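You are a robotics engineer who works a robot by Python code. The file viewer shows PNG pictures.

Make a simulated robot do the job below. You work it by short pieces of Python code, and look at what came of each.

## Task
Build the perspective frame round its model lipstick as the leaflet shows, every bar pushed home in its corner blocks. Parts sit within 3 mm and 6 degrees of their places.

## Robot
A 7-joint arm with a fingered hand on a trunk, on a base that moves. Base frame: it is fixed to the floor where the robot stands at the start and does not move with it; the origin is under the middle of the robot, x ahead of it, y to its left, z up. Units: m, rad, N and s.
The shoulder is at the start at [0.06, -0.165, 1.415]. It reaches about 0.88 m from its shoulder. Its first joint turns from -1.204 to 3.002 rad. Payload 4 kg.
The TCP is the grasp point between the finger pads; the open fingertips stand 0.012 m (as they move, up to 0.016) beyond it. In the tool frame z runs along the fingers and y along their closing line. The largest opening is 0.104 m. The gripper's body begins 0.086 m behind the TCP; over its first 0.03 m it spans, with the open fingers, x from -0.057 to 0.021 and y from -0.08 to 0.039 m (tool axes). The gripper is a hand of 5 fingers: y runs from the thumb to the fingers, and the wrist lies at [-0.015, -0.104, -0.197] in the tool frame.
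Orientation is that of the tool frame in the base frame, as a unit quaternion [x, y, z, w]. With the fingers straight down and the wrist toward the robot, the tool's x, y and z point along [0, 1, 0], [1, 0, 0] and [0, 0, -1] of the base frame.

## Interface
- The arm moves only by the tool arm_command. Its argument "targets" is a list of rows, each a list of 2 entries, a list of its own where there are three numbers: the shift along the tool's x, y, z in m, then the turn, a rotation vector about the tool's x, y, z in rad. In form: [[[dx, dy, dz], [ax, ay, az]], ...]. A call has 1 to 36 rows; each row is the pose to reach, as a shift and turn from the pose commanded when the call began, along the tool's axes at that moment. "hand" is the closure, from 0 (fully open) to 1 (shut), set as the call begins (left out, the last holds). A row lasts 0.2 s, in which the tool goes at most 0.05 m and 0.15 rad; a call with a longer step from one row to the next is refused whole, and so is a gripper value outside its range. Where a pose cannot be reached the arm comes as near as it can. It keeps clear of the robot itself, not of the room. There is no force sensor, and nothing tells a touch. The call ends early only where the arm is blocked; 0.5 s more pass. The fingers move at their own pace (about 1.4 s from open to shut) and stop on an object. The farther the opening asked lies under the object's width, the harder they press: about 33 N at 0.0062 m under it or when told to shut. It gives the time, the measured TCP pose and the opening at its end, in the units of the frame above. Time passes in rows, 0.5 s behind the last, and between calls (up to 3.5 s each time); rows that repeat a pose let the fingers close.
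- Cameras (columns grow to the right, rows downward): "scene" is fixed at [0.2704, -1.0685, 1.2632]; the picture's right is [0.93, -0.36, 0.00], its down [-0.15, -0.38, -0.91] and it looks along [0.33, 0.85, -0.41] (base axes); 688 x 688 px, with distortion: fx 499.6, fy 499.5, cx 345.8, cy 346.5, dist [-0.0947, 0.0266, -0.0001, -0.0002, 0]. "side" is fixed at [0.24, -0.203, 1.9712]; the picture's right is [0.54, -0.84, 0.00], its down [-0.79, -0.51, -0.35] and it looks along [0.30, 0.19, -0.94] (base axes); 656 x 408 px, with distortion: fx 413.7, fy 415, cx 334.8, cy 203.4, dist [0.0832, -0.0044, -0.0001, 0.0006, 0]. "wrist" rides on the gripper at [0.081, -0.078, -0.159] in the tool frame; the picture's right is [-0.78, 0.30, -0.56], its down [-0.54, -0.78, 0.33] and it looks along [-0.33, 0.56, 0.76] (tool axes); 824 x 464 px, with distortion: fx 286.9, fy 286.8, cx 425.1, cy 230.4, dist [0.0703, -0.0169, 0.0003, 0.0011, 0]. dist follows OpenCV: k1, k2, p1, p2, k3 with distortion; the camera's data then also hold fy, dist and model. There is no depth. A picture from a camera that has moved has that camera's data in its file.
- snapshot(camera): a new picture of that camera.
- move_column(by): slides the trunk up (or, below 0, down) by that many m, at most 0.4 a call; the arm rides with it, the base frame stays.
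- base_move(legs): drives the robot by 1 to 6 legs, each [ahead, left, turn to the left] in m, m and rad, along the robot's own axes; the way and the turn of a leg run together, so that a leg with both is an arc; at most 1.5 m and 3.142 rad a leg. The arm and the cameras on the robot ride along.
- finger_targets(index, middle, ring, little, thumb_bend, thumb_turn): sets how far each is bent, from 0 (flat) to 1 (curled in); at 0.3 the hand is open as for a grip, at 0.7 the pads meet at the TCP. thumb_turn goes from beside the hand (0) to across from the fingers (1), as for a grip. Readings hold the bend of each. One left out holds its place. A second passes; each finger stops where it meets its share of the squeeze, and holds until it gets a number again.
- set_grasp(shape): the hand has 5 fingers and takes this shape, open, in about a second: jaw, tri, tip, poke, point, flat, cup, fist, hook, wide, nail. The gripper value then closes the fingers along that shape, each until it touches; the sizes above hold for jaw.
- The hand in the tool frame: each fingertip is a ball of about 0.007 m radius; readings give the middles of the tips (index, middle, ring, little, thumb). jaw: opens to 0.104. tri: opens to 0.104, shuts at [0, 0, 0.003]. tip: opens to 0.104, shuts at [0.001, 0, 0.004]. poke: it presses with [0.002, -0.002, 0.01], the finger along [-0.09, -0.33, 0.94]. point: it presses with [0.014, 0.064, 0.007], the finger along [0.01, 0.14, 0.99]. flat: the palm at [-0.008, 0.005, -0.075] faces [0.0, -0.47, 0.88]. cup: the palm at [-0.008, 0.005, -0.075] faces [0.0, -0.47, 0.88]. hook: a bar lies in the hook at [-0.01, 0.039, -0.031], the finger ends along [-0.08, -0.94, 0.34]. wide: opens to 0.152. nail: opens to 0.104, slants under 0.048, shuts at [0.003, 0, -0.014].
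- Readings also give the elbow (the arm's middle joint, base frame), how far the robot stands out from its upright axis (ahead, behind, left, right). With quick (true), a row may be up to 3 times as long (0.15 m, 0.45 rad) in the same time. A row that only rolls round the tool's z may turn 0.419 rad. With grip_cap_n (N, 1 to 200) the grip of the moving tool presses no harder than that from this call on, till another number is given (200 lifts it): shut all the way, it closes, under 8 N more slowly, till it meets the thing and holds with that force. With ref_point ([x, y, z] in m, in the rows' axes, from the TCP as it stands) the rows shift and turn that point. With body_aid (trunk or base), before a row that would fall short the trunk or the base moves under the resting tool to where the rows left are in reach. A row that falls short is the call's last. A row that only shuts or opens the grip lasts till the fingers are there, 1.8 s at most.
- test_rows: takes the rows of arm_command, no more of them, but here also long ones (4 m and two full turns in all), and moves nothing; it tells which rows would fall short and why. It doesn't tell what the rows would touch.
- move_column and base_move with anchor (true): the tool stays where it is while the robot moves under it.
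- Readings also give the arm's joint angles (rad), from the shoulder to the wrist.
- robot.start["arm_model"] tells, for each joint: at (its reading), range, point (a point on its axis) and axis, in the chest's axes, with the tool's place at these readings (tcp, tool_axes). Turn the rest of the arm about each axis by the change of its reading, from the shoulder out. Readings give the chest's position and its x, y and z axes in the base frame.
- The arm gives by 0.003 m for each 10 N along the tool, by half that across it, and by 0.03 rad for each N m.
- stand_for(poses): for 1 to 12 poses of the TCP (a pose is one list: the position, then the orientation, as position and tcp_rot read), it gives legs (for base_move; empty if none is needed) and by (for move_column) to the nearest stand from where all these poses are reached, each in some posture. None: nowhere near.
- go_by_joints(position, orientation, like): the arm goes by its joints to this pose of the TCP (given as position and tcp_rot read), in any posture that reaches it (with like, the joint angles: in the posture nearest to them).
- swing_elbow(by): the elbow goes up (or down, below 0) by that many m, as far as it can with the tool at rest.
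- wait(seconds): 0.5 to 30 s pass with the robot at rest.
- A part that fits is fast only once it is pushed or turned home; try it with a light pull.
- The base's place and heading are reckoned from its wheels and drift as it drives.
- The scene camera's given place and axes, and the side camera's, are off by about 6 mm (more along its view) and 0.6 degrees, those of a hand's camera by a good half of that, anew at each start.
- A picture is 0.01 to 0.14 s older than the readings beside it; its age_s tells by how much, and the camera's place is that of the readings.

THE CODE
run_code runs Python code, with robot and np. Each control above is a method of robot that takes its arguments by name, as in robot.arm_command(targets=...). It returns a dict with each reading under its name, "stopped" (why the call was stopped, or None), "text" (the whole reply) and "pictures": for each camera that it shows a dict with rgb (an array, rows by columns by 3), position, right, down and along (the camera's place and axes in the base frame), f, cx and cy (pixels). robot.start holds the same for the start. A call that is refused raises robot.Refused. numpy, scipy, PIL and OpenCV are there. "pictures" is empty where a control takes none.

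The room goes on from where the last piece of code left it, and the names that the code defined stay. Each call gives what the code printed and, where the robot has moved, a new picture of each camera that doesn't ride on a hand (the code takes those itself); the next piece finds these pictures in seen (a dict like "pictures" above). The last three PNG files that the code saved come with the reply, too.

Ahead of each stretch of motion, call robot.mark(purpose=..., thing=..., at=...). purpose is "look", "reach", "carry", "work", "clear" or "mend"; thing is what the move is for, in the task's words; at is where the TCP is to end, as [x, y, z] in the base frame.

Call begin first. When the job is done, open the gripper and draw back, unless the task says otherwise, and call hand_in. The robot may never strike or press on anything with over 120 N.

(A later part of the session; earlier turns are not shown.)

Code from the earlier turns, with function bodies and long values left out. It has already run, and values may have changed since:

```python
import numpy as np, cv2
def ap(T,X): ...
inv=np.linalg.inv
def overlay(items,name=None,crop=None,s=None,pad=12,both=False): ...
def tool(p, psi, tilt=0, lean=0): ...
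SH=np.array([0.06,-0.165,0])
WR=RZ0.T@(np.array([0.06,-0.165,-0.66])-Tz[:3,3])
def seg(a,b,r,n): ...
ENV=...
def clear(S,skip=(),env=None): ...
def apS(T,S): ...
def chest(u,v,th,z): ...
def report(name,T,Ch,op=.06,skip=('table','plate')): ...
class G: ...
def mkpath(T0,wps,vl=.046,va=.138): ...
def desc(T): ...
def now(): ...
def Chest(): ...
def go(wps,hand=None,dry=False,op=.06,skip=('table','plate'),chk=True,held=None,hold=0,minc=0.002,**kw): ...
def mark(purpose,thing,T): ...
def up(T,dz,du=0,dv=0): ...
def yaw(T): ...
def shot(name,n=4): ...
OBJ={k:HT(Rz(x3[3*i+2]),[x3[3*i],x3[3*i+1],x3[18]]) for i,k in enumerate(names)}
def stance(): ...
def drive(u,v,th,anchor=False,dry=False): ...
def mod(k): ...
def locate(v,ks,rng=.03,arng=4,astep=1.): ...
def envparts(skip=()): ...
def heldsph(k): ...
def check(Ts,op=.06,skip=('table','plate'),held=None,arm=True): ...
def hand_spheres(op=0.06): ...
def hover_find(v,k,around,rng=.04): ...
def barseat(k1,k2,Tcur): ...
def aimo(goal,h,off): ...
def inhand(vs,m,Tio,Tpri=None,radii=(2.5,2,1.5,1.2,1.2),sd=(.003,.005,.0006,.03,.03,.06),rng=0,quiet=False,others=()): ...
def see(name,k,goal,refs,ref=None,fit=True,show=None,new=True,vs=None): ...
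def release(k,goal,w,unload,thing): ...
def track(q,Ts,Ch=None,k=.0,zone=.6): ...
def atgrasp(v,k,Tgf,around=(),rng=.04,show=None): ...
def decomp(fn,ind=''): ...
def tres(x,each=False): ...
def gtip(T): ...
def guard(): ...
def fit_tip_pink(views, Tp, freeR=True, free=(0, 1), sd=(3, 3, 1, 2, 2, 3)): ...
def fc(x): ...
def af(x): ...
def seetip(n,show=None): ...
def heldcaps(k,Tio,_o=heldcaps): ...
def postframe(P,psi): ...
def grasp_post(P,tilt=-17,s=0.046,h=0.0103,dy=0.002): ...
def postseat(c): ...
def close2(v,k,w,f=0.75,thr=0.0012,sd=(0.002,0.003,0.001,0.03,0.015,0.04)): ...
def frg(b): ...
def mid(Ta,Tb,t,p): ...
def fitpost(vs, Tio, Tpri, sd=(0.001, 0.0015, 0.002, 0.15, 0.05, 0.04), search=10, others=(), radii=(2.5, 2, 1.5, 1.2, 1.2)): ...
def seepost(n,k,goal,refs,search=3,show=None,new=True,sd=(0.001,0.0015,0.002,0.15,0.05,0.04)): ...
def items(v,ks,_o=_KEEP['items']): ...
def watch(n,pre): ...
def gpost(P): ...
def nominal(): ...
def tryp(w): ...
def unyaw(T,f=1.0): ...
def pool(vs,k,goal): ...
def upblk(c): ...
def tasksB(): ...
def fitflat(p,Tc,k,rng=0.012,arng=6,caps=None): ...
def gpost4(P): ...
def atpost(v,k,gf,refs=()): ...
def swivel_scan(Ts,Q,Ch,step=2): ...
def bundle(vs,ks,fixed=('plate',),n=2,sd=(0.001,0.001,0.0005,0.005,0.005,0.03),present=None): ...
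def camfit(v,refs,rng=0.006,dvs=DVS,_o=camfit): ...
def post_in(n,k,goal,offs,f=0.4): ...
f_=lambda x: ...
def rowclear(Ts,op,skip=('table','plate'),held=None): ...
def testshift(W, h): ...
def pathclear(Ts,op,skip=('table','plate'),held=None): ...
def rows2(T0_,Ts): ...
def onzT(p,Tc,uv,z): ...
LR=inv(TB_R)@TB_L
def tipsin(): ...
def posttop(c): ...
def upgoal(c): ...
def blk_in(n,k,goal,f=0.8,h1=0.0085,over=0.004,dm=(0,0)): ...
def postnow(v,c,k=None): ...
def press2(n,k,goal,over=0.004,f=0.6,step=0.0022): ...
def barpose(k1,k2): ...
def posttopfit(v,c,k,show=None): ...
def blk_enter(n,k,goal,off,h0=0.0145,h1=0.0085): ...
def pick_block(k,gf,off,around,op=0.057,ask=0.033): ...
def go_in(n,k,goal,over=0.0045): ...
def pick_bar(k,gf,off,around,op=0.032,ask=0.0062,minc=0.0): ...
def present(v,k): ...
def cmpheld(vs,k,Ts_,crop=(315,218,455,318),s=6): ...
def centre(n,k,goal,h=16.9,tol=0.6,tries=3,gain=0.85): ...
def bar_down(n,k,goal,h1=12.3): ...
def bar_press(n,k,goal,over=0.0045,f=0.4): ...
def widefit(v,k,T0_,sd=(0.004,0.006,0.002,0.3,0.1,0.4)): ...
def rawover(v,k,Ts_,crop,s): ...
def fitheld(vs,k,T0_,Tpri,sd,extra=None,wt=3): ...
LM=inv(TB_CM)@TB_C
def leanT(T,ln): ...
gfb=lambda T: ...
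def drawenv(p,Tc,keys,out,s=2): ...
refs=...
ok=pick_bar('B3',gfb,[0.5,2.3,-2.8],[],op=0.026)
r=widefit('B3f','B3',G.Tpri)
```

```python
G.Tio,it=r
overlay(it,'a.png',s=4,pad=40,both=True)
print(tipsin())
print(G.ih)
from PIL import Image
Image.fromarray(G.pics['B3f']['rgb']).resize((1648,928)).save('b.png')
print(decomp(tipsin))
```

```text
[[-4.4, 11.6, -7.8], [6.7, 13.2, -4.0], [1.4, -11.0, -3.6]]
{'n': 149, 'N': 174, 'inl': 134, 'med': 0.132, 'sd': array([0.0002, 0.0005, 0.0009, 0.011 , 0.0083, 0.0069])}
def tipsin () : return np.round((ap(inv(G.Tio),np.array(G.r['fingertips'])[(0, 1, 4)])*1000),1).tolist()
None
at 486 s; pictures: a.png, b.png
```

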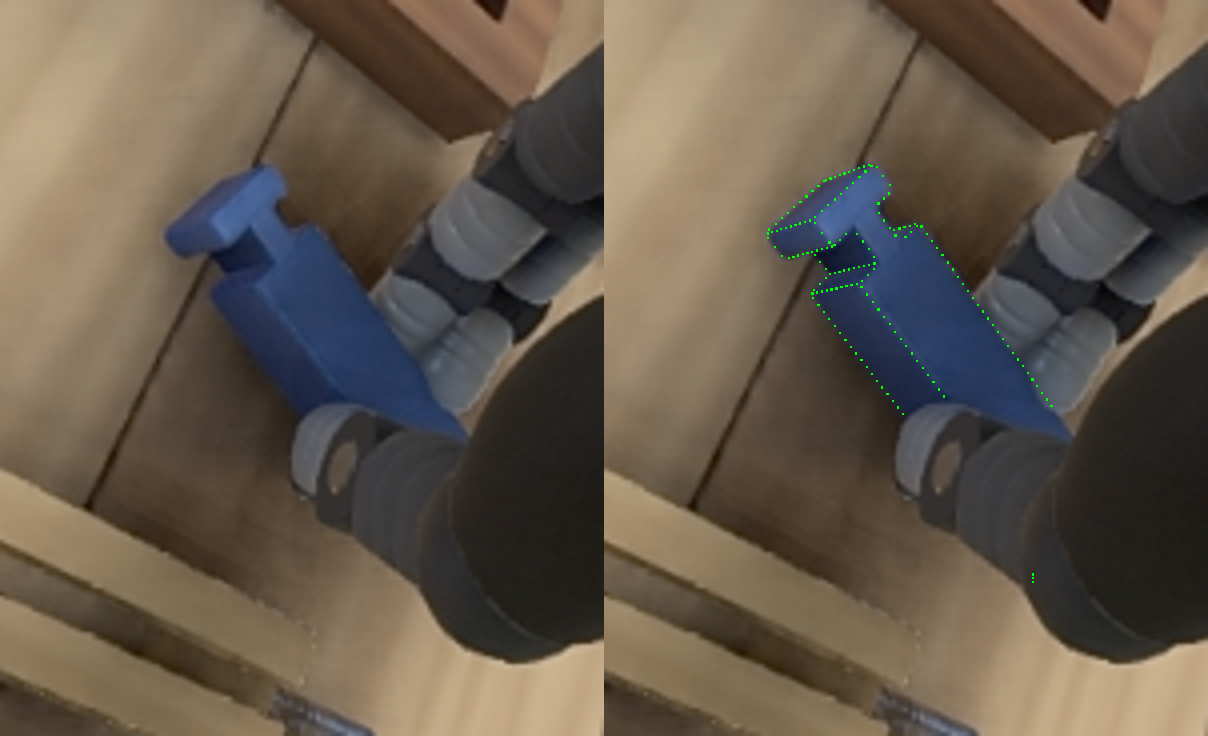

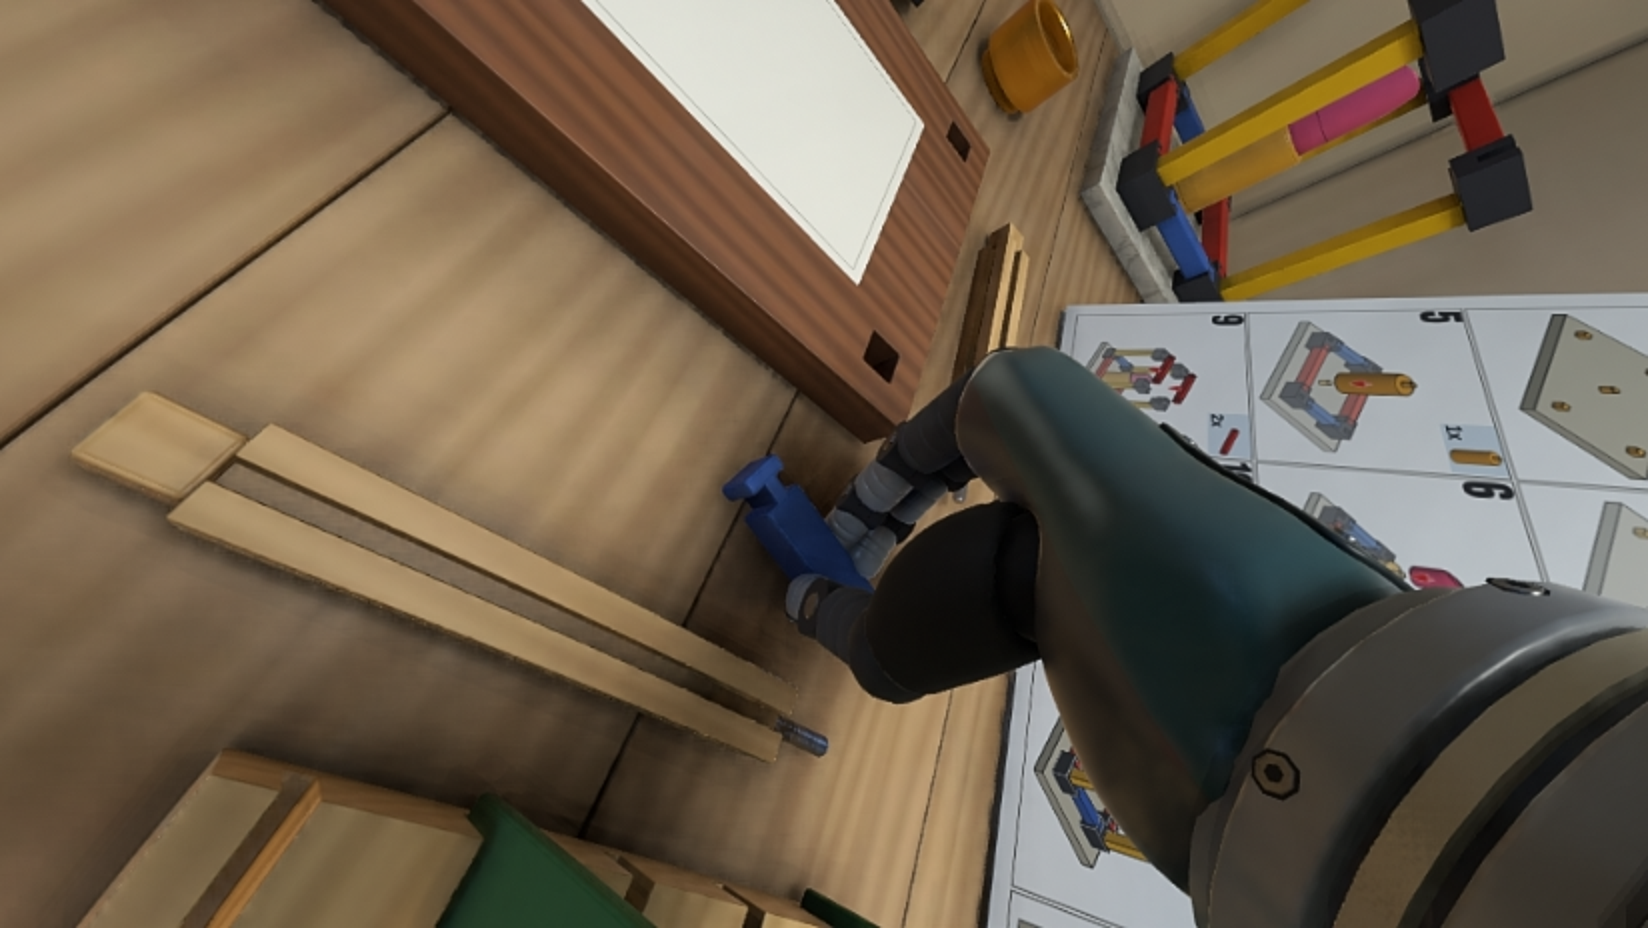

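```python
G.Tpri=G.Tio.copy()
goal=barseat('b2','b8',tool([0,0,0],88,10)@G.Tio)
print(goal[:3,3],yaw(goal),G.span)
Tp0=up(goal,0.024)@inv(G.Tio); print(desc(Tp0))
Tp=LM@Tp0; print(desc(Tp))
print(decomp(report)); print(decomp(track)); print(decomp(heldsph)); print(decomp(check))
for k in ('b2','b8','b7','b3','R3','R4'): print(k,np.round(OBJ[k][:3,3],4),round(yaw(OBJ[k]),1))
print(np.round(LM,4)); print(np.round(LR,4))
```

```text
[ 0.4722 -0.0612  0.9585] -1.8919433386671407 0.07834650065152879
[ 0.4725 -0.0594  0.9799] psi 106.2 tilt 8.6 lean 5.4
[ 0.4656 -0.0598  0.9799] psi 106.5 tilt 8.6 lean 5.4
def report (name, T, Ch, op=0.06, skip=('table', 'plate')) : Tch=(inv(Ch)@T); sol=ik_all(Tch); D=np.linalg.norm((ap(Tch,WR)-SH)); h=worst(clear(apS(T,hand_spheres(op)),skip)); L252:; for in sol (end L520); _=it; s=_0; q=_1; if (qmargin(q)>0.12) TRUE->L296; ->L252; L296:; if (abs(s)<2.2) TRUE->L330; ->L252; L330:; append (int(round(np.degrees(s))),q,min(clear(apS(Ch,arm_spheres(q))).values())); ->L252; L520:; sol; good=[]; s=s; q=q; L544:; for in good (end L578); x=it; if (x[2]>0.01) TRUE->L570; ->L544; L570:; append x; ->L544; L578:; good; g=[]; x=x; txt=''; L594:; for in (1, -1) (end L896); sg=it; L614:; for in g (end L694); x=it; if (np.sign(x[1][5])==sg) TRUE->L686; ->L614; L686:; append x; ->L614; L694:; g; gg=[]; x=x; if gg TRUE->L720; ->L594; L720:; b=max(gg,key=<<lambda>>); txt=(txt+=(' | q6%+d sw %d..%d best %d %s c%.2f'%(sg,min(<<genexpr>>(gg)),max(<<genexpr>>(gg)),b[0],np.round(b[1],1),b[2]))); ->L594; L896:; (1, -1); print(name,('D%.3f'%D),h,txt); return None; !SWAP; !SWAP; q=?; s=?; !SWAP; !SWAP; x=?; !SWAP; !SWAP; x=?
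   def <lambda> ('x',) : return (qmargin(x[1])-(abs(x[0])/300))
   def <genexpr> ('.0',) : L10:; for in .0 (end L32); x=it; yield x[0]; x[0]; ->L10; L32:; .0; return None; CALL_INTRINSIC_1
   def <genexpr> ('.0',) : L10:; for in .0 (end L32); x=it; yield x[0]; x[0]; ->L10; L32:; .0; return None; CALL_INTRINSIC_1
None
def track (q, Ts, Ch=None, k=0.0, zone=0.6) : if Ch NOT_NONE->L28; ->L30; L28:; L30:; Ch=Ch; out=[]; q=np.array(q,float); L92:; for in Ts (end L1134); T=it; Tc=(inv(Ch)@T); L150:; for in range(25) (end L1062); i=it; _=jac(q); Tn=_0; J=_1; e=np.r_[((Tc[(:3,3)]-Tn[(:3,3)]),Rot.from_matrix((Tc[(:3,:3)]@Tn[(:3,:3)].T)).as_rotvec())]; if (abs(e).max()<0.0003) FALSE->L452; range(25); ->L1066; L452:; dq=(J.T@np.linalg.solve(((J@J.T)+(1e-05*np.eye(6))),e)); m=np.where((dq>0),(QR[(:,1)]-q),(q-QR[(:,0)])); w=(np.clip((m/zone),0.01,1)**2); w[3]=1; dq=(w*(J.T@np.linalg.solve((((J*w)@J.T)+(1e-06*np.eye(6))),e))); q=(q+(dq*min(1,(0.04/(abs(dq).max()+1e-09))))); ->L150; L1062:; Ts; L1066:; out.append(q.copy()); ->L92; L1134:; Chest(); return np.array(out)
None
def heldsph (k) : S=[]; if (k[0]=='b') FALSE->L130; L28:; for in (-0.007, -0.019) (end L124); z=it; S=(S+=(seg([0,0,z],[0.02,0,z],0.012,3)+seg([0,0,z],[0,0.02,z],0.012,3))); ->L28; L124:; (-0.007, -0.019); ->L408; L130:; if (k[0] in 'RB') FALSE->L260; e=((mod(k).par()['e']/1000)-0.006); S=seg([-e,0,-0.008],[e,0,-0.008],0.0085,12); ->L408; L260:; if (k[0]=='Y') FALSE->L316; S=seg((0, 0, -0.068),(0, 0, 0.068),0.009,16); ->L408; L316:; if (k[0]=='c') FALSE->L372; S=seg((0, 0, -0.065),(0, 0, -0.015),0.023,5); ->L408; L372:; S=seg((0, 0, -0.045),(0, 0, -0.015),0.017,4); L408:; return apS(G.Tio,np.array(S))
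None
def check (Ts, op=0.06, skip=('table', 'plate'), held=None, arm=True) : Ch=Chest(); hs=hand_spheres(op); H={}; A={}; if held NONE->L98; hs=np.r_[(hs,held)]; L98:; Q=track(G.q,Ts,Ch); L162:; for in Ts (end L300); T=it; append np.linalg.norm((ap((inv(Ch)@T),WR)-SH)); ->L162; L300:; Ts; Dm=[]; T=T; L330:; for in zip(Ts,Q) (end L658); _=it; T=_0; q=_1; L410:; for in clear(apS(T,hs),skip).items() (end L484); _=it; k=_0; v=_1; H[k]=min(H.get(k,9),v); ->L410; L484:; clear(apS(T,hs),skip).items(); L576:; for in clear(apS(Ch,arm_spheres(q))).items() (end L650); _=it; k=_0; v=_1; A[k]=min(A.get(k,9),v); ->L576; L650:; clear(apS(Ch,arm_spheres(q))).items(); ->L330; L658:; zip(Ts,Q); mg=min(<<genexpr>>(Q)); print('  rows',len(Ts),'hand',worst(H,3),'arm',worst(A,1),('marg %.2f'%mg),('D %.2f..%.3f'%(min(Dm),max(Dm))),('q2max %.2f q6max %.2f'%(Q[(:,1)].max(),Q[(:,5)].max())),'qend',np.round(Q[-1],1)); return (min(min(H.values()),min(A.values())),mg); !SWAP; !SWAP; T=?
   def <genexpr> ('.0',) : L10:; for in .0 (end L46); q=it; yield qmargin(q); qmargin(q); ->L10; L46:; .0; return None; CALL_INTRINSIC_1
None
b2 [ 0.4121 -0.059   0.9584] -92.3
b8 [ 0.5324 -0.0628  0.9585] 179.1
b7 [ 0.4076 -0.2189  0.9584] -0.9
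b3 [ 0.5275 -0.2229  0.9585] 88.5
R3 [ 0.4096 -0.139   0.9581] -91.6
R4 [ 0.53   -0.1428  0.9582] 88.1
[[ 1.     -0.0062  0.     -0.0073]
 [ 0.0062  1.      0.     -0.0033]
 [ 0.      0.      1.      0.    ]
 [ 0.      0.      0.      1.    ]]
[[ 0.9999 -0.0103  0.     -0.0121]
 [ 0.0103  0.9999  0.     -0.0055]
 [ 0.      0.      1.      0.    ]
 [ 0.      0.      0.      1.    ]]
at 486 s; pictures: none, as the robot has not moved
```

```python
envparts(skip=('tip','case'))
Ch=Chest()
report('left',Tp,Ch,0.012)
report('left home',up(Tp,-0.028),Ch,0.012,skip=('table','plate','o_b2','o_b8'))
goalR=barseat('b7','b3',tool([0,0,0],88,10)@G.Tio)
TpR=LM@up(goalR,0.024)@inv(G.Tio)
report('right',TpR,Ch,0.012)
print(list(ENV.keys()))
print(np.round(now(),3))
```

```text
left D0.653 [('o_b2y', 0.013), ('wallL', 0.018)]  | q6+1 sw -120..120 best -10 [ 1.3  0.5 -0.2  0.4 -2.3  1.5  1.9] c0.09 | q6-1 sw -120..120 best 0 [ 1.3  0.5 -0.   0.4  0.6 -1.5 -1.3] c0.09
left home D0.653 [('o_b2y', 0.004), ('wallL', 0.018)]  | q6+1 sw -120..120 best -10 [ 1.3  0.5 -0.2  0.4 -2.3  1.4  1.8] c0.09 | q6-1 sw -120..120 best 0 [ 1.3  0.5 -0.   0.4  0.6 -1.5 -1.3] c0.09
right D0.585 [('o_b7', 0.013), ('o_b7y', 0.028)]  | q6+1 sw -120..120 best -80 [ 1.6  1.3 -1.6  1.1 -1.1  1.2  2. ] c0.09 | q6-1 sw -110..120 best -80 [ 1.6  1.3 -1.6  1.1  2.  -1.2 -1.1] c0.09
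['wallL', 'wallB', 'table', 'leaf1', 'leaf2', 'rack', 'mirror', 'holder', 'cup', 'wood', 'plate', 'redring', 'lens', 'leaf1base', 'case', 'tip', 'tip2', 'wpost1', 'wpost2', 'wpost3', 'wpost4', 'lens2', 'nuts', 'green0', 'green1', 'green2', 'green3', 'o_b1', 'o_b1y', 'o_b2', 'o_b2y', 'o_b3', 'o_b3y', 'o_b4', 'o_b4y', 'o_b5', 'o_b5y', 'o_b6', 'o_b6y', 'o_B1', 'o_R1', 'o_Y1', 'o_B2', 'o_R2', 'o_R3', 'o_R4', 'o_B3', 'o_B4', 'o_Y2', 'o_Y3', 'o_Y4', 'o_b7', 'o_b7y', 'o_b8', 'o_b8y']
[[-0.985  0.018  0.173  0.274]
 [ 0.008  0.998 -0.062 -0.609]
 [-0.174 -0.06  -0.983  0.776]
 [ 0.     0.     0.     1.   ]]
at 486 s; pictures: none, as the robot has not moved
```

```python
for k in ('wallL','wallB','table','leaf1','leaf2','leaf1base','rack','green0','green1','green2','green3','wpost1','wpost2','wpost3','wpost4','o_B4'):
    e=ENV[k]
    print(k, [np.round(x,4).tolist() if hasattr(x,'shape') else x for x in e] if isinstance(e,(tuple,list)) else e)
print(decomp(stance)); print(decomp(drive)); print(decomp(Chest)); print(decomp(chest)); print(decomp(locate)); print(decomp(tool)); print(decomp(hand_spheres)); print(decomp(now))
print(np.round(G.TB,4)); print(np.round(Chest(),4))
```

```text
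wallL [[[1.0, 0.0, 0.0, -1.0], [0.0, 1.0, 0.0, 0.5075], [0.0, 0.0, 1.0, 1.5], [0.0, 0.0, 0.0, 1.0]], [2.0, 0.4925, 1.5]]
wallB [[[1.0, 0.0, 0.0, 1.31], [0.0, 1.0, 0.0, -1.0], [0.0, 0.0, 1.0, 1.5], [0.0, 0.0, 0.0, 1.0]], [0.69, 2.0, 1.5]]
table [[[1.0, 0.0, 0.0, 0.305], [0.0, 1.0, 0.0, -0.7], [0.0, 0.0, 1.0, 0.379], [0.0, 0.0, 0.0, 1.0]], [0.305, 0.7, 0.379]]
leaf1 [[[0.0665, 0.4968, -0.8653, 0.4755], [-0.9978, 0.0352, -0.0565, -0.5637], [0.0024, 0.8671, 0.4981, 0.8915], [0.0, 0.0, 0.0, 1.0]], [0.2105, 0.1499, 0.003]]
leaf2 [[[0.0024, 0.4996, -0.8663, 0.4853], [-1.0, 0.0012, -0.0021, -1.0873], [0.0, 0.8663, 0.4996, 0.8915], [0.0, 0.0, 0.0, 1.0]], [0.2095, 0.1506, 0.003]]
leaf1base [[[1.0, 0.0, 0.0, 0.485], [0.0, 1.0, 0.0, -0.566], [0.0, 0.0, 1.0, 0.762], [0.0, 0.0, 0.0, 1.0]], [0.095, 0.214, 0.002]]
rack [[[1.0, 0.0, 0.0, 0.253], [0.0, 1.0, 0.0, -0.779], [0.0, 0.0, 1.0, 0.7749], [0.0, 0.0, 0.0, 1.0]], [0.082, 0.089, 0.0151]]
green0 [[[1.0, 0.0, 0.0, 0.2215], [0.0, 1.0, 0.0, -0.781], [0.0, 0.0, 1.0, 0.8264], [0.0, 0.0, 0.0, 1.0]], [0.004, 0.0925, 0.0666]]
green1 [[[1.0, 0.0, 0.0, 0.2525], [0.0, 1.0, 0.0, -0.781], [0.0, 0.0, 1.0, 0.8264], [0.0, 0.0, 0.0, 1.0]], [0.004, 0.068, 0.0666]]
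green2 [[[1.0, 0.0, 0.0, 0.2847], [0.0, 1.0, 0.0, -0.781], [0.0, 0.0, 1.0, 0.8264], [0.0, 0.0, 0.0, 1.0]], [0.004, 0.068, 0.0666]]
green3 [[[1.0, 0.0, 0.0, 0.3165], [0.0, 1.0, 0.0, -0.781], [0.0, 0.0, 1.0, 0.8264], [0.0, 0.0, 0.0, 1.0]], [0.004, 0.0925, 0.0666]]
wpost1 [[[1.0, 0.0, 0.0, 0.321], [0.0, 1.0, 0.0, -1.0145], [0.0, 0.0, 1.0, 0.7693], [0.0, 0.0, 0.0, 1.0]], [0.01, 0.0815, 0.0095]]
wpost2 [[[1.0, 0.0, 0.0, 0.2825], [0.0, 1.0, 0.0, -1.0205], [0.0, 0.0, 1.0, 0.7693], [0.0, 0.0, 0.0, 1.0]], [0.0105, 0.0825, 0.0095]]
wpost3 [[[1.0, 0.0, 0.0, 0.213], [0.0, 1.0, 0.0, -0.6575], [0.0, 0.0, 1.0, 0.7693], [0.0, 0.0, 0.0, 1.0]], [0.085, 0.0105, 0.0095]]
wpost4 [[[1.0, 0.0, 0.0, 0.321], [0.0, 1.0, 0.0, -0.4615], [0.0, 0.0, 1.0, 0.7693], [0.0, 0.0, 0.0, 1.0]], [0.016, 0.0845, 0.0095]]
o_B4 [[[0.9064, -0.4225, 0.0, 0.5042], [0.4225, 0.9064, 0.0, -0.8289], [0.0, 0.0, 1.0, 0.7676], [0.0, 0.0, 0.0, 1.0]], [0.0418, 0.0079, 0.0078]]
def stance () : C=Chest(); return (C[(0, 3)],C[(1, 3)],yaw(C))
None
def drive (u, v, th, anchor=False, dry=False) : _=stance(); u0=_0; v0=_1; t0=_2; d=(Rz(-t0)[(:2,:2)]@[(u-u0),(v-v0)]); ph=np.radians((th-t0)); if (abs(ph)<0.0001) FALSE->L206; ->L430; L206:; L430:; V=(np.array([[np.sin(ph),-(1-np.cos(ph))],[(1-np.cos(ph)),np.sin(ph)]])/ph); a=np.linalg.solve(V,d); leg=[float(a[0]),float(a[1]),float(ph)]; print('leg',np.round(leg,3)); if dry FALSE->L650; return None; L650:; r=robot.base_move(legs=[leg],anchor=anchor); resync(r); print('stance',np.round(stance(),3),r['robot x, y, heading']); status(); if r['stopped'] FALSE->L870; print(r['text']); L870:; return r
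None
def Chest () : _=np.linalg.svd(np.array(G.r['chest axes']).T); u=_0; _=_1; vt=_2; return (inv(G.TB)@HT((u@vt),G.r['chest position']))
None
def chest (u, v, th, z) : return HT(Rz(th),[u,v,z])
None
def locate (v, ks, rng=0.03, arng=4, astep=1.0) : p=G.pics[v]; if rng FALSE->L218; L128:; for in ks (end L170); k=it; append OBJ[k][(:3,3)]; ->L128; L170:; ks; k=k; D=coarse(items(v,ks),np.mean([],0),rng,arng,astep=astep); p['TB']=(p['TB']@D); L218:; _=scenefit({v:ks},[],stances=[[v]],radii=(2.5, 2, 1.5, 1.2, 1.2)); st=_0; Ds=_1; G.TB=p['TB'].copy(); print('  stance',np.round(stance(),3)); return st; !SWAP; !SWAP; k=?
None
def tool (p, psi, tilt=0, lean=0) : R0=np.array([(0, 1, 0),(1, 0, 0),(0, 0, -1.0)]).T; return HT((((Rz(psi)@R0)@Ry(-tilt))@Rx(lean)),p)
None
def hand_spheres (op=0.06) : S=((seg(WR,(WR+(np.array((0, 0.602, 0.799))*0.065)),0.04,3)+seg((0.084, -0.083, -0.168),(0.09, -0.094, -0.185),0.021,2))+seg((0.03, -0.09, -0.16),(0.08, -0.085, -0.17),0.008,4)); L180:; for in (0.008, -0.016, -0.042) (end L246); x=it; S=(S+=seg([((x*0.6)-0.005),-0.045,-0.115],[x,0.025,-0.075],0.017,5)); ->L180; L246:; (0.008, -0.016, -0.042); yf=((op/2)+0.007); yd=((yf+0.0045)+(0.1*(0.104-op))); yp=(0.033+(0.26*op)); if (G.shape!='tip') FALSE->L352; ->L354; L352:; L354:; L356:; for in (0.002,) (end L486); x=it; S=(S+=((seg([x,0.03,-0.068],[x,yp,-0.03],0.009,4)+seg([x,yp,-0.03],[x,yd,-0.008],0.008,3))+seg([x,yd,-0.008],[x,yf,0.004],0.0072,3))); ->L356; L486:; (0.002,); if (G.shape!='tip') FALSE->L534; ->L536; L534:; L536:; L538:; for in (-0.012, -0.026, -0.04) (end L634); x=it; S=(S+=(seg([x,0.03,-0.068],[x,0.018,-0.028],0.009,4)+seg([x,0.018,-0.028],[x,-0.004,-0.038],0.008,3))); ->L538; L634:; (-0.012, -0.026, -0.04); ym=-(0.026+(0.33*op)); S=(S+=((seg((-0.003, -0.042, -0.085),[0,ym,-0.05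],0.015,3)+seg([0,ym,-0.05],[0,(-yf-0.009),-0.0176],0.0098,4))+seg([0,(-yf-0.009),-0.0176],[0,(-yf-0.002),0.0033],0.008,3))); return np.array(S)
None
def now () : return (inv(G.TB)@G.cmd)
None
[[ 0.9752 -0.2213  0.      0.2236]
 [ 0.2213  0.9752  0.      0.4926]
 [ 0.      0.      1.      0.    ]
 [ 0.      0.      0.      1.    ]]
[[ 0.5276 -0.8495  0.0027 -0.2611]
 [ 0.8495  0.5276 -0.0025 -0.436 ]
 [ 0.0007  0.0036  1.      1.1891]
 [ 0.      0.      0.      1.    ]]
at 486 s; pictures: none, as the robot has not moved
```

```python
C0=Chest(); zc=C0[2,3]
def Dof(T,Ch): return np.linalg.norm(ap(inv(Ch)@T,WR)-SH)
Tpress=tool([0.488,-0.8365,0.7754+0.011],-25,17,0)
Tg4=tool([0.40,-0.83,0.7733],-75,0,5)
TR4=tool([0.4675,-0.221,0.98],106,0,5)
TR4b=tool([0.4675,-0.221,0.98],88,-5,5)
print(stance())
for dv,th,z in [(0,58.15,zc),(0.05,58,zc),(0.08,58,zc),(0,80,zc),(0.03,70,zc),(0.05,70,zc),(0.05,70,zc-0.05),(0.05,70,zc-0.1),(0,58,zc-0.05),(0,58,zc-0.1),(0,58,zc+0.05)]:
    Ch=chest(C0[0,3],C0[1,3]+dv,th,z)
    print(dv,th,round(z,3),np.round(ap(Ch,SH),3),[round(Dof(T,Ch),3) for T in (Tp,Tpress,Tg4,TR4,TR4b)])
print(np.round(ap(Tp,WR),3),np.round(ap(Tpress,WR),3))
```

```text
(np.float64(-0.261125621800568), np.float64(-0.4360336406863785), np.float64(58.15936111640878))
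0 58.15 1.189 [-0.089 -0.472  1.189] [np.float64(0.653), np.float64(0.611), np.float64(0.571), np.float64(0.62), np.float64(0.609)]
0.05 58 1.189 [-0.089 -0.423  1.189] [np.float64(0.629), np.float64(0.636), np.float64(0.597), np.float64(0.608), np.float64(0.598)]
0.08 58 1.189 [-0.089 -0.393  1.189] [np.float64(0.617), np.float64(0.652), np.float64(0.614), np.float64(0.602), np.float64(0.593)]
0 80 1.189 [-0.088 -0.406  1.189] [np.float64(0.621), np.float64(0.644), np.float64(0.605), np.float64(0.603), np.float64(0.593)]
0.03 70 1.189 [-0.086 -0.406  1.189] [np.float64(0.619), np.float64(0.642), np.float64(0.603), np.float64(0.601), np.float64(0.591)]
0.05 70 1.189 [-0.086 -0.386  1.189] [np.float64(0.611), np.float64(0.653), np.float64(0.615), np.float64(0.598), np.float64(0.588)]
0.05 70 1.139 [-0.086 -0.386  1.139] [np.float64(0.613), np.float64(0.638), np.float64(0.599), np.float64(0.599), np.float64(0.59)]
0.05 70 1.089 [-0.086 -0.386  1.089] [np.float64(0.618), np.float64(0.628), np.float64(0.588), np.float64(0.605), np.float64(0.596)]
0 58 1.139 [-0.089 -0.473  1.139] [np.float64(0.655), np.float64(0.596), np.float64(0.554), np.float64(0.621), np.float64(0.611)]
0 58 1.089 [-0.089 -0.473  1.089] [np.float64(0.66), np.float64(0.585), np.float64(0.542), np.float64(0.627), np.float64(0.616)]
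0 58 1.239 [-0.089 -0.473  1.239] [np.float64(0.655), np.float64(0.63), np.float64(0.591), np.float64(0.622), np.float64(0.612)]
[ 0.476 -0.146  1.186] [ 0.412 -0.753  0.979]
at 486 s; pictures: none, as the robot has not moved
```

```python
print(G.shape)
def hclear(T,op,skip=('table','plate')): 
    c=clear(apS(T,hand_spheres(op)),skip); k=min(c,key=c.get); return c[k],k
res=[]
ChD=chest(C0[0,3],C0[1,3]+0.05,58,zc)
sk=('table','plate','o_B4')
import itertools,time
t=time.time()
B4T=OBJ['B4']; print(B4T[:3,3],yaw(B4T))
for psi,tl,ln in itertools.product(range(-60,41,10),range(-20,31,10),range(-10,41,10)):
    T=tool([0.488,-0.8365,0.7754+0.010],psi,tl,ln)
    c,k=hclear(T,0.002,sk)
    c2,k2=hclear(up(T,0,-0.10,0.0),0.002,sk)
    res.append((min(c,c2),round(c,3),k,round(c2,3),k2,psi,tl,ln,round(Dof(T,C0),3),round(Dof(T,ChD),3)))
res.sort(reverse=True)
for r in res[:25]: print(r[1:])
print(time.time()-t)
```

```text
tri
[ 0.5042 -0.8289  0.7754] 24.993304951478564
(np.float64(0.016), 'leaf2', np.float64(0.02), 'leaf1', 40, 10, 20, np.float64(0.676), np.float64(0.705))
(np.float64(0.016), 'leaf2', np.float64(0.015), 'leaf2', 30, 10, 20, np.float64(0.673), np.float64(0.701))
(np.float64(0.016), 'leaf2', np.float64(0.01), 'leaf2', 20, 10, 20, np.float64(0.671), np.float64(0.698))
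(np.float64(0.009), 'leaf2', np.float64(0.013), 'leaf2', 10, 10, 10, np.float64(0.647), np.float64(0.675))
(np.float64(0.009), 'leaf1', np.float64(0.012), 'leaf1', 40, 10, 30, np.float64(0.687), np.float64(0.713))
(np.float64(0.009), 'leaf1', np.float64(0.008), 'leaf2', 20, 10, 30, np.float64(0.693), np.float64(0.719))
(np.float64(0.009), 'leaf1', np.float64(0.008), 'leaf1', 30, 10, 30, np.float64(0.69), np.float64(0.716))
(np.float64(0.008), 'leaf2', np.float64(0.013), 'leaf2', 20, 10, 10, np.float64(0.653), np.float64(0.682))
(np.float64(0.009), 'leaf1', np.float64(0.008), 'green3', 10, 20, 10, np.float64(0.625), np.float64(0.652))
(np.float64(0.013), 'leaf2', np.float64(0.008), 'leaf2', 10, 10, 20, np.float64(0.67), np.float64(0.697))
(np.float64(0.008), 'leaf2', np.float64(0.015), 'green3', 30, 10, 10, np.float64(0.661), np.float64(0.691))
(np.float64(0.007), 'leaf2', np.float64(0.016), 'green3', 40, 10, 10, np.float64(0.671), np.float64(0.702))
(np.float64(0.007), 'leaf2', np.float64(0.015), 'green3', 0, 10, 10, np.float64(0.642), np.float64(0.67))
(np.float64(0.007), 'leaf1', np.float64(0.011), 'green3', 0, 20, 10, np.float64(0.626), np.float64(0.652))
(np.float64(0.009), 'leaf1', np.float64(0.006), 'green3', 20, 20, 10, np.float64(0.627), np.float64(0.655))
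(np.float64(0.006), 'leaf1', np.float64(0.014), 'leaf2', 10, 20, 20, np.float64(0.648), np.float64(0.673))
(np.float64(0.006), 'leaf1', np.float64(0.016), 'green3', -10, 20, 10, np.float64(0.63), np.float64(0.655))
(np.float64(0.006), 'leaf1', np.float64(0.015), 'leaf1', 20, 20, 20, np.float64(0.644), np.float64(0.67))
(np.float64(0.005), 'leaf1', np.float64(0.008), 'leaf2', -10, 10, 20, np.float64(0.671), np.float64(0.697))
(np.float64(0.005), 'leaf2', np.float64(0.016), 'green3', -10, 10, 10, np.float64(0.64), np.float64(0.667))
(np.float64(0.011), 'leaf2', np.float64(0.005), 'leaf2', 0, 10, 20, np.float64(0.67), np.float64(0.696))
(np.float64(0.008), 'leaf1', np.float64(0.005), 'green3', 30, 20, 10, np.float64(0.632), np.float64(0.661))
(np.float64(0.005), 'leaf1', np.float64(0.019), 'leaf1', 30, 20, 20, np.float64(0.643), np.float64(0.67))
(np.float64(0.006), 'leaf1', np.float64(0.005), 'green3', 40, 20, 10, np.float64(0.639), np.float64(0.669))
(np.float64(0.004), 'leaf2', np.float64(0.018), 'leaf2', -20, 10, 10, np.float64(0.64), np.float64(0.667))
4.005552530288696
at 486 s; pictures: none, as the robot has not moved
```

```python
def body_s():
    S=seg(WR,WR+np.array((0,0.602,0.799))*0.065,0.04,3)+seg((0.084,-0.083,-0.168),(0.09,-0.094,-0.185),0.021,2)+seg((0.03,-0.09,-0.16),(0.08,-0.085,-0.17),0.008,4)
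    for x in (0.008,-0.016,-0.042): S+=seg([x*0.6-0.005,-0.045,-0.115],[x,0.025,-0.075],0.017,5)
    return S
def fist_s(xs):
    S=[]
    for x in xs: S+=seg([x,0.03,-0.068],[x,0.030,-0.024],0.010,4)+seg([x,0.030,-0.024],[x,-0.004,-0.03],0.009,3)
    return S
thumb_t=lambda: seg((-0.003,-0.037,-0.085),[0.005,-0.036,-0.05],0.016,3)+seg([0.005,-0.036,-0.05],[0.005,-0.005,-0.022],0.011,4)
PT=np.array([0.014,0.063,0.0])
S_point=np.array(body_s()+fist_s((-0.012,-0.028,-0.046))+thumb_t()+seg([0.008,0.03,-0.068],[0.012,0.056,-0.035],0.0095,4)+seg([0.012,0.056,-0.035],PT,0.008,5))
PK=np.array([0.0026,0.0003,0.0034])
S_poke=np.array(body_s()+fist_s((-0.012,-0.028,-0.046))+thumb_t()+seg([0.008,0.03,-0.068],[0.006,0.02,-0.03],0.0095,4)+seg([0.006,0.02,-0.03],PK,0.008,5))
def tipT(p,psi,tl,ln,P):
    T=tool([0,0,0],psi,tl,ln); T[:3,3]=np.array(p)-T[:3,:3]@P; return T
def cl(T,S,skip=('table','plate','o_B4')):
    c=clear(apS(T,S),skip); k=min(c,key=c.get); return c[k],k
p0=np.array([0.488,-0.8365,0.7754+0.007]); p1=np.array([0.385,-0.8365,0.7754+0.007])
for nm,S,P in (('point',S_point,PT),('poke',S_poke,PK)):
  for p in (p0,p1):
    res=[]
    for psi,tl,ln in itertools.product(range(-90,41,10),range(-20,41,5),range(-30,31,5)):
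        T=tipT(p,psi,tl,ln,P)
        if Dof(T,ChD)>0.64: continue
        c,k=cl(T,S)
        res.append((c,round(float(c),3),k,psi,tl,ln,round(float(Dof(T,C0)),3),round(float(Dof(T,ChD)),3)))
    res.sort(reverse=True)
    print(nm,p)
    for r in res[:8]: print('  ',r[1:])
```

```text
point [ 0.488  -0.8365  0.7824]
   (0.012, 'leaf1', -60, -20, 20, 0.586, 0.616)
   (0.011, 'leaf2', -50, -15, 10, 0.569, 0.599)
   (0.011, 'leaf1', -50, -5, 15, 0.589, 0.617)
   (0.01, 'leaf2', -50, 0, 20, 0.61, 0.638)
   (0.01, 'leaf2', -50, -10, 15, 0.586, 0.615)
   (0.01, 'leaf1', -60, -15, 20, 0.59, 0.619)
   (0.01, 'leaf1', -50, -10, 10, 0.571, 0.6)
   (0.01, 'leaf1', -40, 10, 10, 0.584, 0.609)
point [ 0.385  -0.8365  0.7824]
   (0.012, 'leaf1', -30, 40, 30, 0.583, 0.603)
   (0.011, 'green3', -30, 35, 30, 0.577, 0.6)
   (0.009, 'green3', -20, 40, 30, 0.559, 0.581)
   (0.009, 'green3', -30, 40, 25, 0.563, 0.584)
   (0.008, 'green3', -40, 30, 30, 0.591, 0.614)
   (0.008, 'green3', -40, 35, 25, 0.579, 0.601)
   (0.007, 'green3', -30, 30, 30, 0.573, 0.597)
   (0.007, 'green3', -20, 35, 30, 0.557, 0.58)
poke [ 0.488  -0.8365  0.7824]
   (0.012, 'leaf1', 10, 20, 0, 0.609, 0.638)
   (0.012, 'leaf1', 10, 20, -5, 0.603, 0.633)
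   (0.012, 'leaf1', 0, 20, -10, 0.591, 0.619)
   (0.011, 'leaf1', 0, 20, -5, 0.597, 0.624)
   (0.01, 'leaf1', 0, 20, 0, 0.605, 0.632)
   (0.009, 'leaf2', -10, 20, -15, 0.58, 0.607)
   (0.008, 'leaf2', -10, 15, 0, 0.609, 0.636)
   (0.008, 'leaf1', -10, 20, 0, 0.604, 0.63)
poke [ 0.385  -0.8365  0.7824]
   (0.022, 'leaf2', -50, 15, 5, 0.561, 0.587)
   (0.022, 'leaf2', -50, 20, 5, 0.568, 0.593)
   (0.022, 'green3', -30, 35, 5, 0.554, 0.577)
   (0.02, 'leaf2', -50, 10, 10, 0.57, 0.597)
   (0.02, 'green3', -60, 15, 0, 0.56, 0.584)
   (0.02, 'leaf2', -40, 25, 5, 0.561, 0.585)
   (0.02, 'green3', -50, 20, 0, 0.554, 0.579)
   (0.02, 'leaf2', -40, 20, 5, 0.556, 0.581)
at 486 s; pictures: none, as the robot has not moved
```

```python
for z in (zc,zc-0.07):
    Ch=chest(C0[0,3],C0[1,3]+0.05,58,z)
    print('z',z)
    report('left',Tp,Ch,0.012)
    report('press',tipT(p0,0,20,-10,PK),Ch,0.002,skip=('table','plate','o_B4'))
    report('end',tipT(p1,-35,20,0,PK),Ch,0.002,skip=('table','plate','o_B4'))
    for psi,tl,ln in ((-65,0,5),(-65,8,5),(-80,0,5),(-90,0,8),(-50,8,5)):
        report('grip %d %d %d'%(psi,tl,ln),tool([0.395,-0.83,0.7733],psi,tl,ln),Ch,0.03,skip=('table','plate','o_B4'))
```

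```text
z 1.1890999999999998
left D0.629 [('o_b2y', 0.013), ('wallL', 0.018)]  | q6+1 sw -110..120 best -60 [ 1.4  0.9 -1.1  0.7 -1.5  1.3  2. ] c0.09 | q6-1 sw -110..120 best -60 [ 1.4  0.9 -1.1  0.7  1.6 -1.3 -1.1] c0.09
press D0.619 [('leaf1', 0.012), ('leaf2', 0.015)]  | q6+1 sw -70..10 best -20 [-0.5  0.8  1.4  0.8 -2.4  0.7  2.5] c0.02 | q6-1 sw -90..40 best 0 [-0.3  0.8  1.6  0.8  0.6 -0.8 -0.8] c0.02
end D0.563 [('green3', 0.006), ('leaf2', 0.023)]  | q6+1 sw -120..120 best 70 [0.5 0.7 2.1 1.2 2.4 0.9 2.5] c0.04 | q6-1 sw -120..120 best 0 [-0.3  0.6  1.5  1.2 -0.1 -1.2  0.1] c0.02
grip -65 0 5 D0.587 [('leaf2', 0.005), ('green3', 0.009)]  | q6+1 sw -120..40 best -50 [-0.8  0.8  1.2  1.1 -2.6  1.2 -2. ] c0.04 | q6-1 sw -120..120 best 0 [-0.3  0.7  1.6  1.1 -0.  -1.3  0.7] c0.02
grip -65 8 5 D0.600 [('leaf2', 0.005), ('leaf1', 0.017)]  | q6+1 sw -120..50 best 30 [ 0.1  0.7  1.7  1.   2.6  1.3 -2.7] c0.04 | q6-1 sw -120..120 best 0 [-0.2  0.7  1.5  1.  -0.2 -1.3  0.7] c0.03
grip -80 0 5 D0.597 [('leaf2', 0.008), ('rack', 0.017)]  | q6+1 sw -120..120 best 40 [ 0.2  0.8  1.8  1.   2.5  1.2 -2.5] c0.04 | q6-1 sw -120..120 best 0 [-0.2  0.7  1.5  1.  -0.2 -1.4  0.9] c0.03
grip -90 0 8 D0.610 [('leaf2', 0.009), ('rack', 0.013)]  | q6+1 sw -110..120 best 50 [ 0.3  0.8  1.9  0.9  2.3  1.3 -2.4] c0.05 | q6-1 sw -110..120 best 40 [ 0.2  0.8  1.8  0.9 -0.7 -1.3  0.8] c0.04
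grip -50 8 5 D0.589 [('leaf2', 0.006), ('green3', 0.015)]  | q6+1 sw -120..120 best -50 [-0.8  0.8  1.1  1.1 -2.6  1.1 -2.3] c0.04 | q6-1 sw -120..120 best 0 [-0.3  0.7  1.5  1.1 -0.  -1.3  0.4] c0.02
z 1.1190999999999998
left D0.633 [('o_b2y', 0.013), ('wallL', 0.018)]  | q6+1 sw -110..120 best -70 [ 1.6  0.9 -1.4  0.7 -1.3  1.3  2. ] c0.08 | q6-1 sw -110..120 best -70 [ 1.6  0.9 -1.4  0.7  1.8 -1.3 -1.1] c0.08
press D0.596 [('leaf1', 0.012), ('leaf2', 0.015)]  | q6+1 sw -50..-30 best -30 [-0.7  0.8  1.4  1.  -2.3  0.8  2.7] c0.01 | q6-1 sw -120..-30 best -30 [-0.7  0.8  1.4  1.   0.8 -0.8 -0.5] c0.01
end D0.540 [('green3', 0.006), ('leaf2', 0.023)]  | q6+1 sw -120..120 best 80 [0.8 0.8 2.  1.3 2.3 1.  2.3] c0.04 | q6-1 sw -120..120 best 40 [ 0.2  0.7  1.8  1.3 -0.5 -1.2 -0.4] c0.02
grip -65 0 5 D0.566 [('leaf2', 0.005), ('green3', 0.009)]  | q6+1 sw -120..30 best -40 [-0.8  0.8  1.4  1.2 -2.7  1.4 -2.1] c0.03 | q6-1 sw -120..120 best 40 [ 0.2  0.8  1.8  1.2 -0.5 -1.4  0.2] c0.02
grip -65 8 5 D0.579 [('leaf2', 0.005), ('leaf1', 0.017)]  | q6+1 sw -120..30 best -110 [ 1.4  2.1 -2.1  1.1 -1.8  1.  -1.7] c0.04 | q6-1 sw -120..120 best 50 [ 0.4  0.8  1.8  1.1 -0.8 -1.3  0.2] c0.03
grip -80 0 5 D0.576 [('leaf2', 0.008), ('rack', 0.017)]  | q6+1 sw -120..80 best 40 [ 0.2  0.8  1.8  1.1  2.5  1.4 -2.6] c0.02 | q6-1 sw -120..120 best 50 [ 0.4  0.8  1.8  1.1 -0.8 -1.3  0.5] c0.03
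grip -90 0 8 D0.590 [('leaf2', 0.009), ('rack', 0.013)]  | q6+1 sw -120..120 best 50 [ 0.4  0.9  1.8  1.1  2.3  1.4 -2.5] c0.03 | q6-1 sw -120..120 best 60 [ 0.5  0.9  1.9  1.1 -1.  -1.3  0.6] c0.04
grip -50 8 5 D0.568 [('leaf2', 0.006), ('green3', 0.015)]  | q6+1 sw -120..120 best -120 [ 1.2  2.1 -2.1  1.2 -1.7  0.7 -1.9] c0.03 | q6-1 sw -120..120 best 40 [ 0.2  0.8  1.8  1.2 -0.5 -1.3 -0.1] c0.02
at 486 s; pictures: none, as the robot has not moved
```

```python
N=now()
ENV.pop('o_B3',None)
Tend=up(Tp,0.035,0,-0.065)
def midT(p,f):
    return tool(p,89+f*(106.5-89),10-1.4*f,3.4+2*f)
for mid in ([0.30,-0.48,0.90],[0.32,-0.45,0.92],[0.33,-0.47,0.90]):
  for m2 in ([0.38,-0.31,1.0],[0.40,-0.30,1.005]):
    wps=[(up(N,0.065,0,0.004),0.03,0.6),(midT(mid,0.4),0.06,1.0),(midT(m2,0.8),0.06,1.0),(Tend,0,0.8)]
    Ts=mkpath(N,wps); print(mid,m2); check(Ts[2:],0.012,('table','plate'),heldsph('B3'))
```

```text
[0.3, -0.48, 0.9] [0.38, -0.31, 1.0]
  rows 16 hand [('o_b7', 0.034), ('o_b7y', 0.034), ('o_R3', 0.036)] arm [('wallB', 0.085)] marg 0.36 D 0.40..0.624 q2max 1.39 q6max -1.33 qend [ 1.2  0.8 -0.5  0.8  1.2 -1.6 -1.1]
[0.3, -0.48, 0.9] [0.4, -0.3, 1.005]
  rows 16 hand [('o_b7', 0.037), ('o_b7y', 0.037), ('o_R3', 0.039)] arm [('wallB', 0.085)] marg 0.36 D 0.40..0.624 q2max 1.37 q6max -1.35 qend [ 1.2  0.8 -0.5  0.8  1.2 -1.6 -1.1]
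[0.32, -0.45, 0.92] [0.38, -0.31, 1.0]
  rows 16 hand [('o_b7', 0.034), ('o_b7y', 0.034), ('o_R3', 0.036)] arm [('wallB', 0.085)] marg 0.36 D 0.41..0.624 q2max 1.39 q6max -1.33 qend [ 1.2  0.8 -0.5  0.8  1.2 -1.6 -1.1]
[0.32, -0.45, 0.92] [0.4, -0.3, 1.005]
  rows 16 hand [('o_b7', 0.037), ('o_b7y', 0.037), ('o_R3', 0.039)] arm [('wallB', 0.085)] marg 0.36 D 0.41..0.624 q2max 1.38 q6max -1.35 qend [ 1.2  0.8 -0.5  0.8  1.2 -1.6 -1.1]
[0.33, -0.47, 0.9] [0.38, -0.31, 1.0]
  rows 16 hand [('o_b7', 0.034), ('o_b7y', 0.034), ('o_R3', 0.036)] arm [('wallB', 0.085)] marg 0.36 D 0.42..0.624 q2max 1.35 q6max -1.37 qend [ 1.2  0.8 -0.5  0.8  1.2 -1.6 -1.1]
[0.33, -0.47, 0.9] [0.4, -0.3, 1.005]
  rows 15 hand [('o_b7', 0.037), ('o_b7y', 0.037), ('o_R3', 0.039)] arm [('wallB', 0.085)] marg 0.36 D 0.42..0.624 q2max 1.34 q6max -1.38 qend [ 1.2  0.8 -0.5  0.8  1.2 -1.6 -1.1]
at 486 s; pictures: none, as the robot has not moved
```

```python
best=[]
for mid in ([0.33,-0.47,0.87],[0.34,-0.42,0.87],[0.33,-0.42,0.89],[0.36,-0.45,0.90],[0.37,-0.42,0.92]):
  for m2 in ([0.40,-0.30,0.99],[0.42,-0.30,1.0],[0.38,-0.30,0.98],[0.43,-0.29,1.005]):
    wps=[(up(N,0.06,0,0.004),0.03,0.6),(midT(mid,0.5),0.06,1.0),(midT(m2,0.9),0.05,1.0),(Tend,0,0.8)]
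    Ts=mkpath(N,wps); Q=track(G.q,Ts)
    hs=np.r_[hand_spheres(0.012),heldsph('B3')]
    c=min(min(clear(apS(T,hs),('table','plate')).values()) for T in Ts[3:])
    best.append((round(Q[:,1].max(),2),round(c,3),len(Ts),mid,m2))
for b in sorted(best): print(b)
```

```text
(np.float64(1.14), np.float64(0.021), 17, [0.34, -0.42, 0.87], [0.38, -0.3, 0.98])
(np.float64(1.16), np.float64(0.028), 17, [0.34, -0.42, 0.87], [0.4, -0.3, 0.99])
(np.float64(1.17), np.float64(0.02), 17, [0.33, -0.42, 0.89], [0.38, -0.3, 0.98])
(np.float64(1.18), np.float64(0.033), 17, [0.34, -0.42, 0.87], [0.42, -0.3, 1.0])
(np.float64(1.18), np.float64(0.036), 17, [0.34, -0.42, 0.87], [0.43, -0.29, 1.005])
(np.float64(1.19), np.float64(0.02), 17, [0.33, -0.47, 0.87], [0.38, -0.3, 0.98])
(np.float64(1.2), np.float64(0.028), 17, [0.33, -0.42, 0.89], [0.4, -0.3, 0.99])
(np.float64(1.22), np.float64(0.028), 17, [0.33, -0.47, 0.87], [0.4, -0.3, 0.99])
(np.float64(1.22), np.float64(0.033), 17, [0.33, -0.42, 0.89], [0.42, -0.3, 1.0])
(np.float64(1.22), np.float64(0.036), 17, [0.33, -0.42, 0.89], [0.43, -0.29, 1.005])
(np.float64(1.23), np.float64(0.02), 17, [0.36, -0.45, 0.9], [0.38, -0.3, 0.98])
(np.float64(1.24), np.float64(0.02), 17, [0.37, -0.42, 0.92], [0.38, -0.3, 0.98])
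(np.float64(1.24), np.float64(0.034), 17, [0.33, -0.47, 0.87], [0.42, -0.3, 1.0])
(np.float64(1.24), np.float64(0.036), 17, [0.33, -0.47, 0.87], [0.43, -0.29, 1.005])
(np.float64(1.26), np.float64(0.028), 17, [0.36, -0.45, 0.9], [0.4, -0.3, 0.99])
(np.float64(1.27), np.float64(0.028), 17, [0.37, -0.42, 0.92], [0.4, -0.3, 0.99])
(np.float64(1.28), np.float64(0.034), 17, [0.36, -0.45, 0.9], [0.42, -0.3, 1.0])
(np.float64(1.28), np.float64(0.036), 17, [0.36, -0.45, 0.9], [0.43, -0.29, 1.005])
(np.float64(1.29), np.float64(0.034), 17, [0.37, -0.42, 0.92], [0.42, -0.3, 1.0])
(np.float64(1.29), np.float64(0.036), 17, [0.37, -0.42, 0.92], [0.43, -0.29, 1.005])
at 486 s; pictures: none, as the robot has not moved
```

```python
mark('carry','blue bar',Tp)
wps=[(up(N,0.06,0,0.004),0.03,0.6),(midT([0.335,-0.42,0.885],0.5),0.06,1.0),(midT([0.42,-0.30,1.003],0.9),0.05,1.0),(Tend,0,0.8)]
go(wps,op=0.012,held=heldsph('B3'),skip=('table','plate'),minc=0.004)
shot('B3m')
T_,it=inhand('B3m',mod('B3'),G.Tio,G.Tpri,sd=(0.002,0.002,0.001,0.05,0.03,0.08),rng=0.004)
overlay(it,'a.png',s=4,pad=40,both=True)
Image.fromarray(G.pics['B3m']['rgb']).resize((1236,696)).save('b.png')
```

```text
rows 17 hand [('wpost3', 0.018), ('wood', 0.023), ('green0', 0.025)] arm [('green1', 0.047)] marg 0.38 D 0.42..0.624 q2max 1.22 q6max -1.53 qend [ 1.2  0.8 -0.4  0.8  1.2 -1.6 -1.1]
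t491.0 [ 0.4667 -0.1274  1.015 ] psi 106.7 tilt 8.7 lean 5.4 | err mm [ 1.1 -2.6  0.1] deg [ 0.02 -0.09  0.2 ] | w 0.0099 q [ 1.17  0.8  -0.37  0.85  1.15 -1.6  -1.12] elb [ 0.23 -0.4   1.11] zc 1.189 
  inhand ['B3m'] d mm [0.4 0.2 0. ] deg [ 1.9 -1.5  2.1] sd [0.2  0.45 0.71] [0.78 0.54 0.41] 153 127 0.171
at 491 s; pictures: scene, side, a.png, b.png
```

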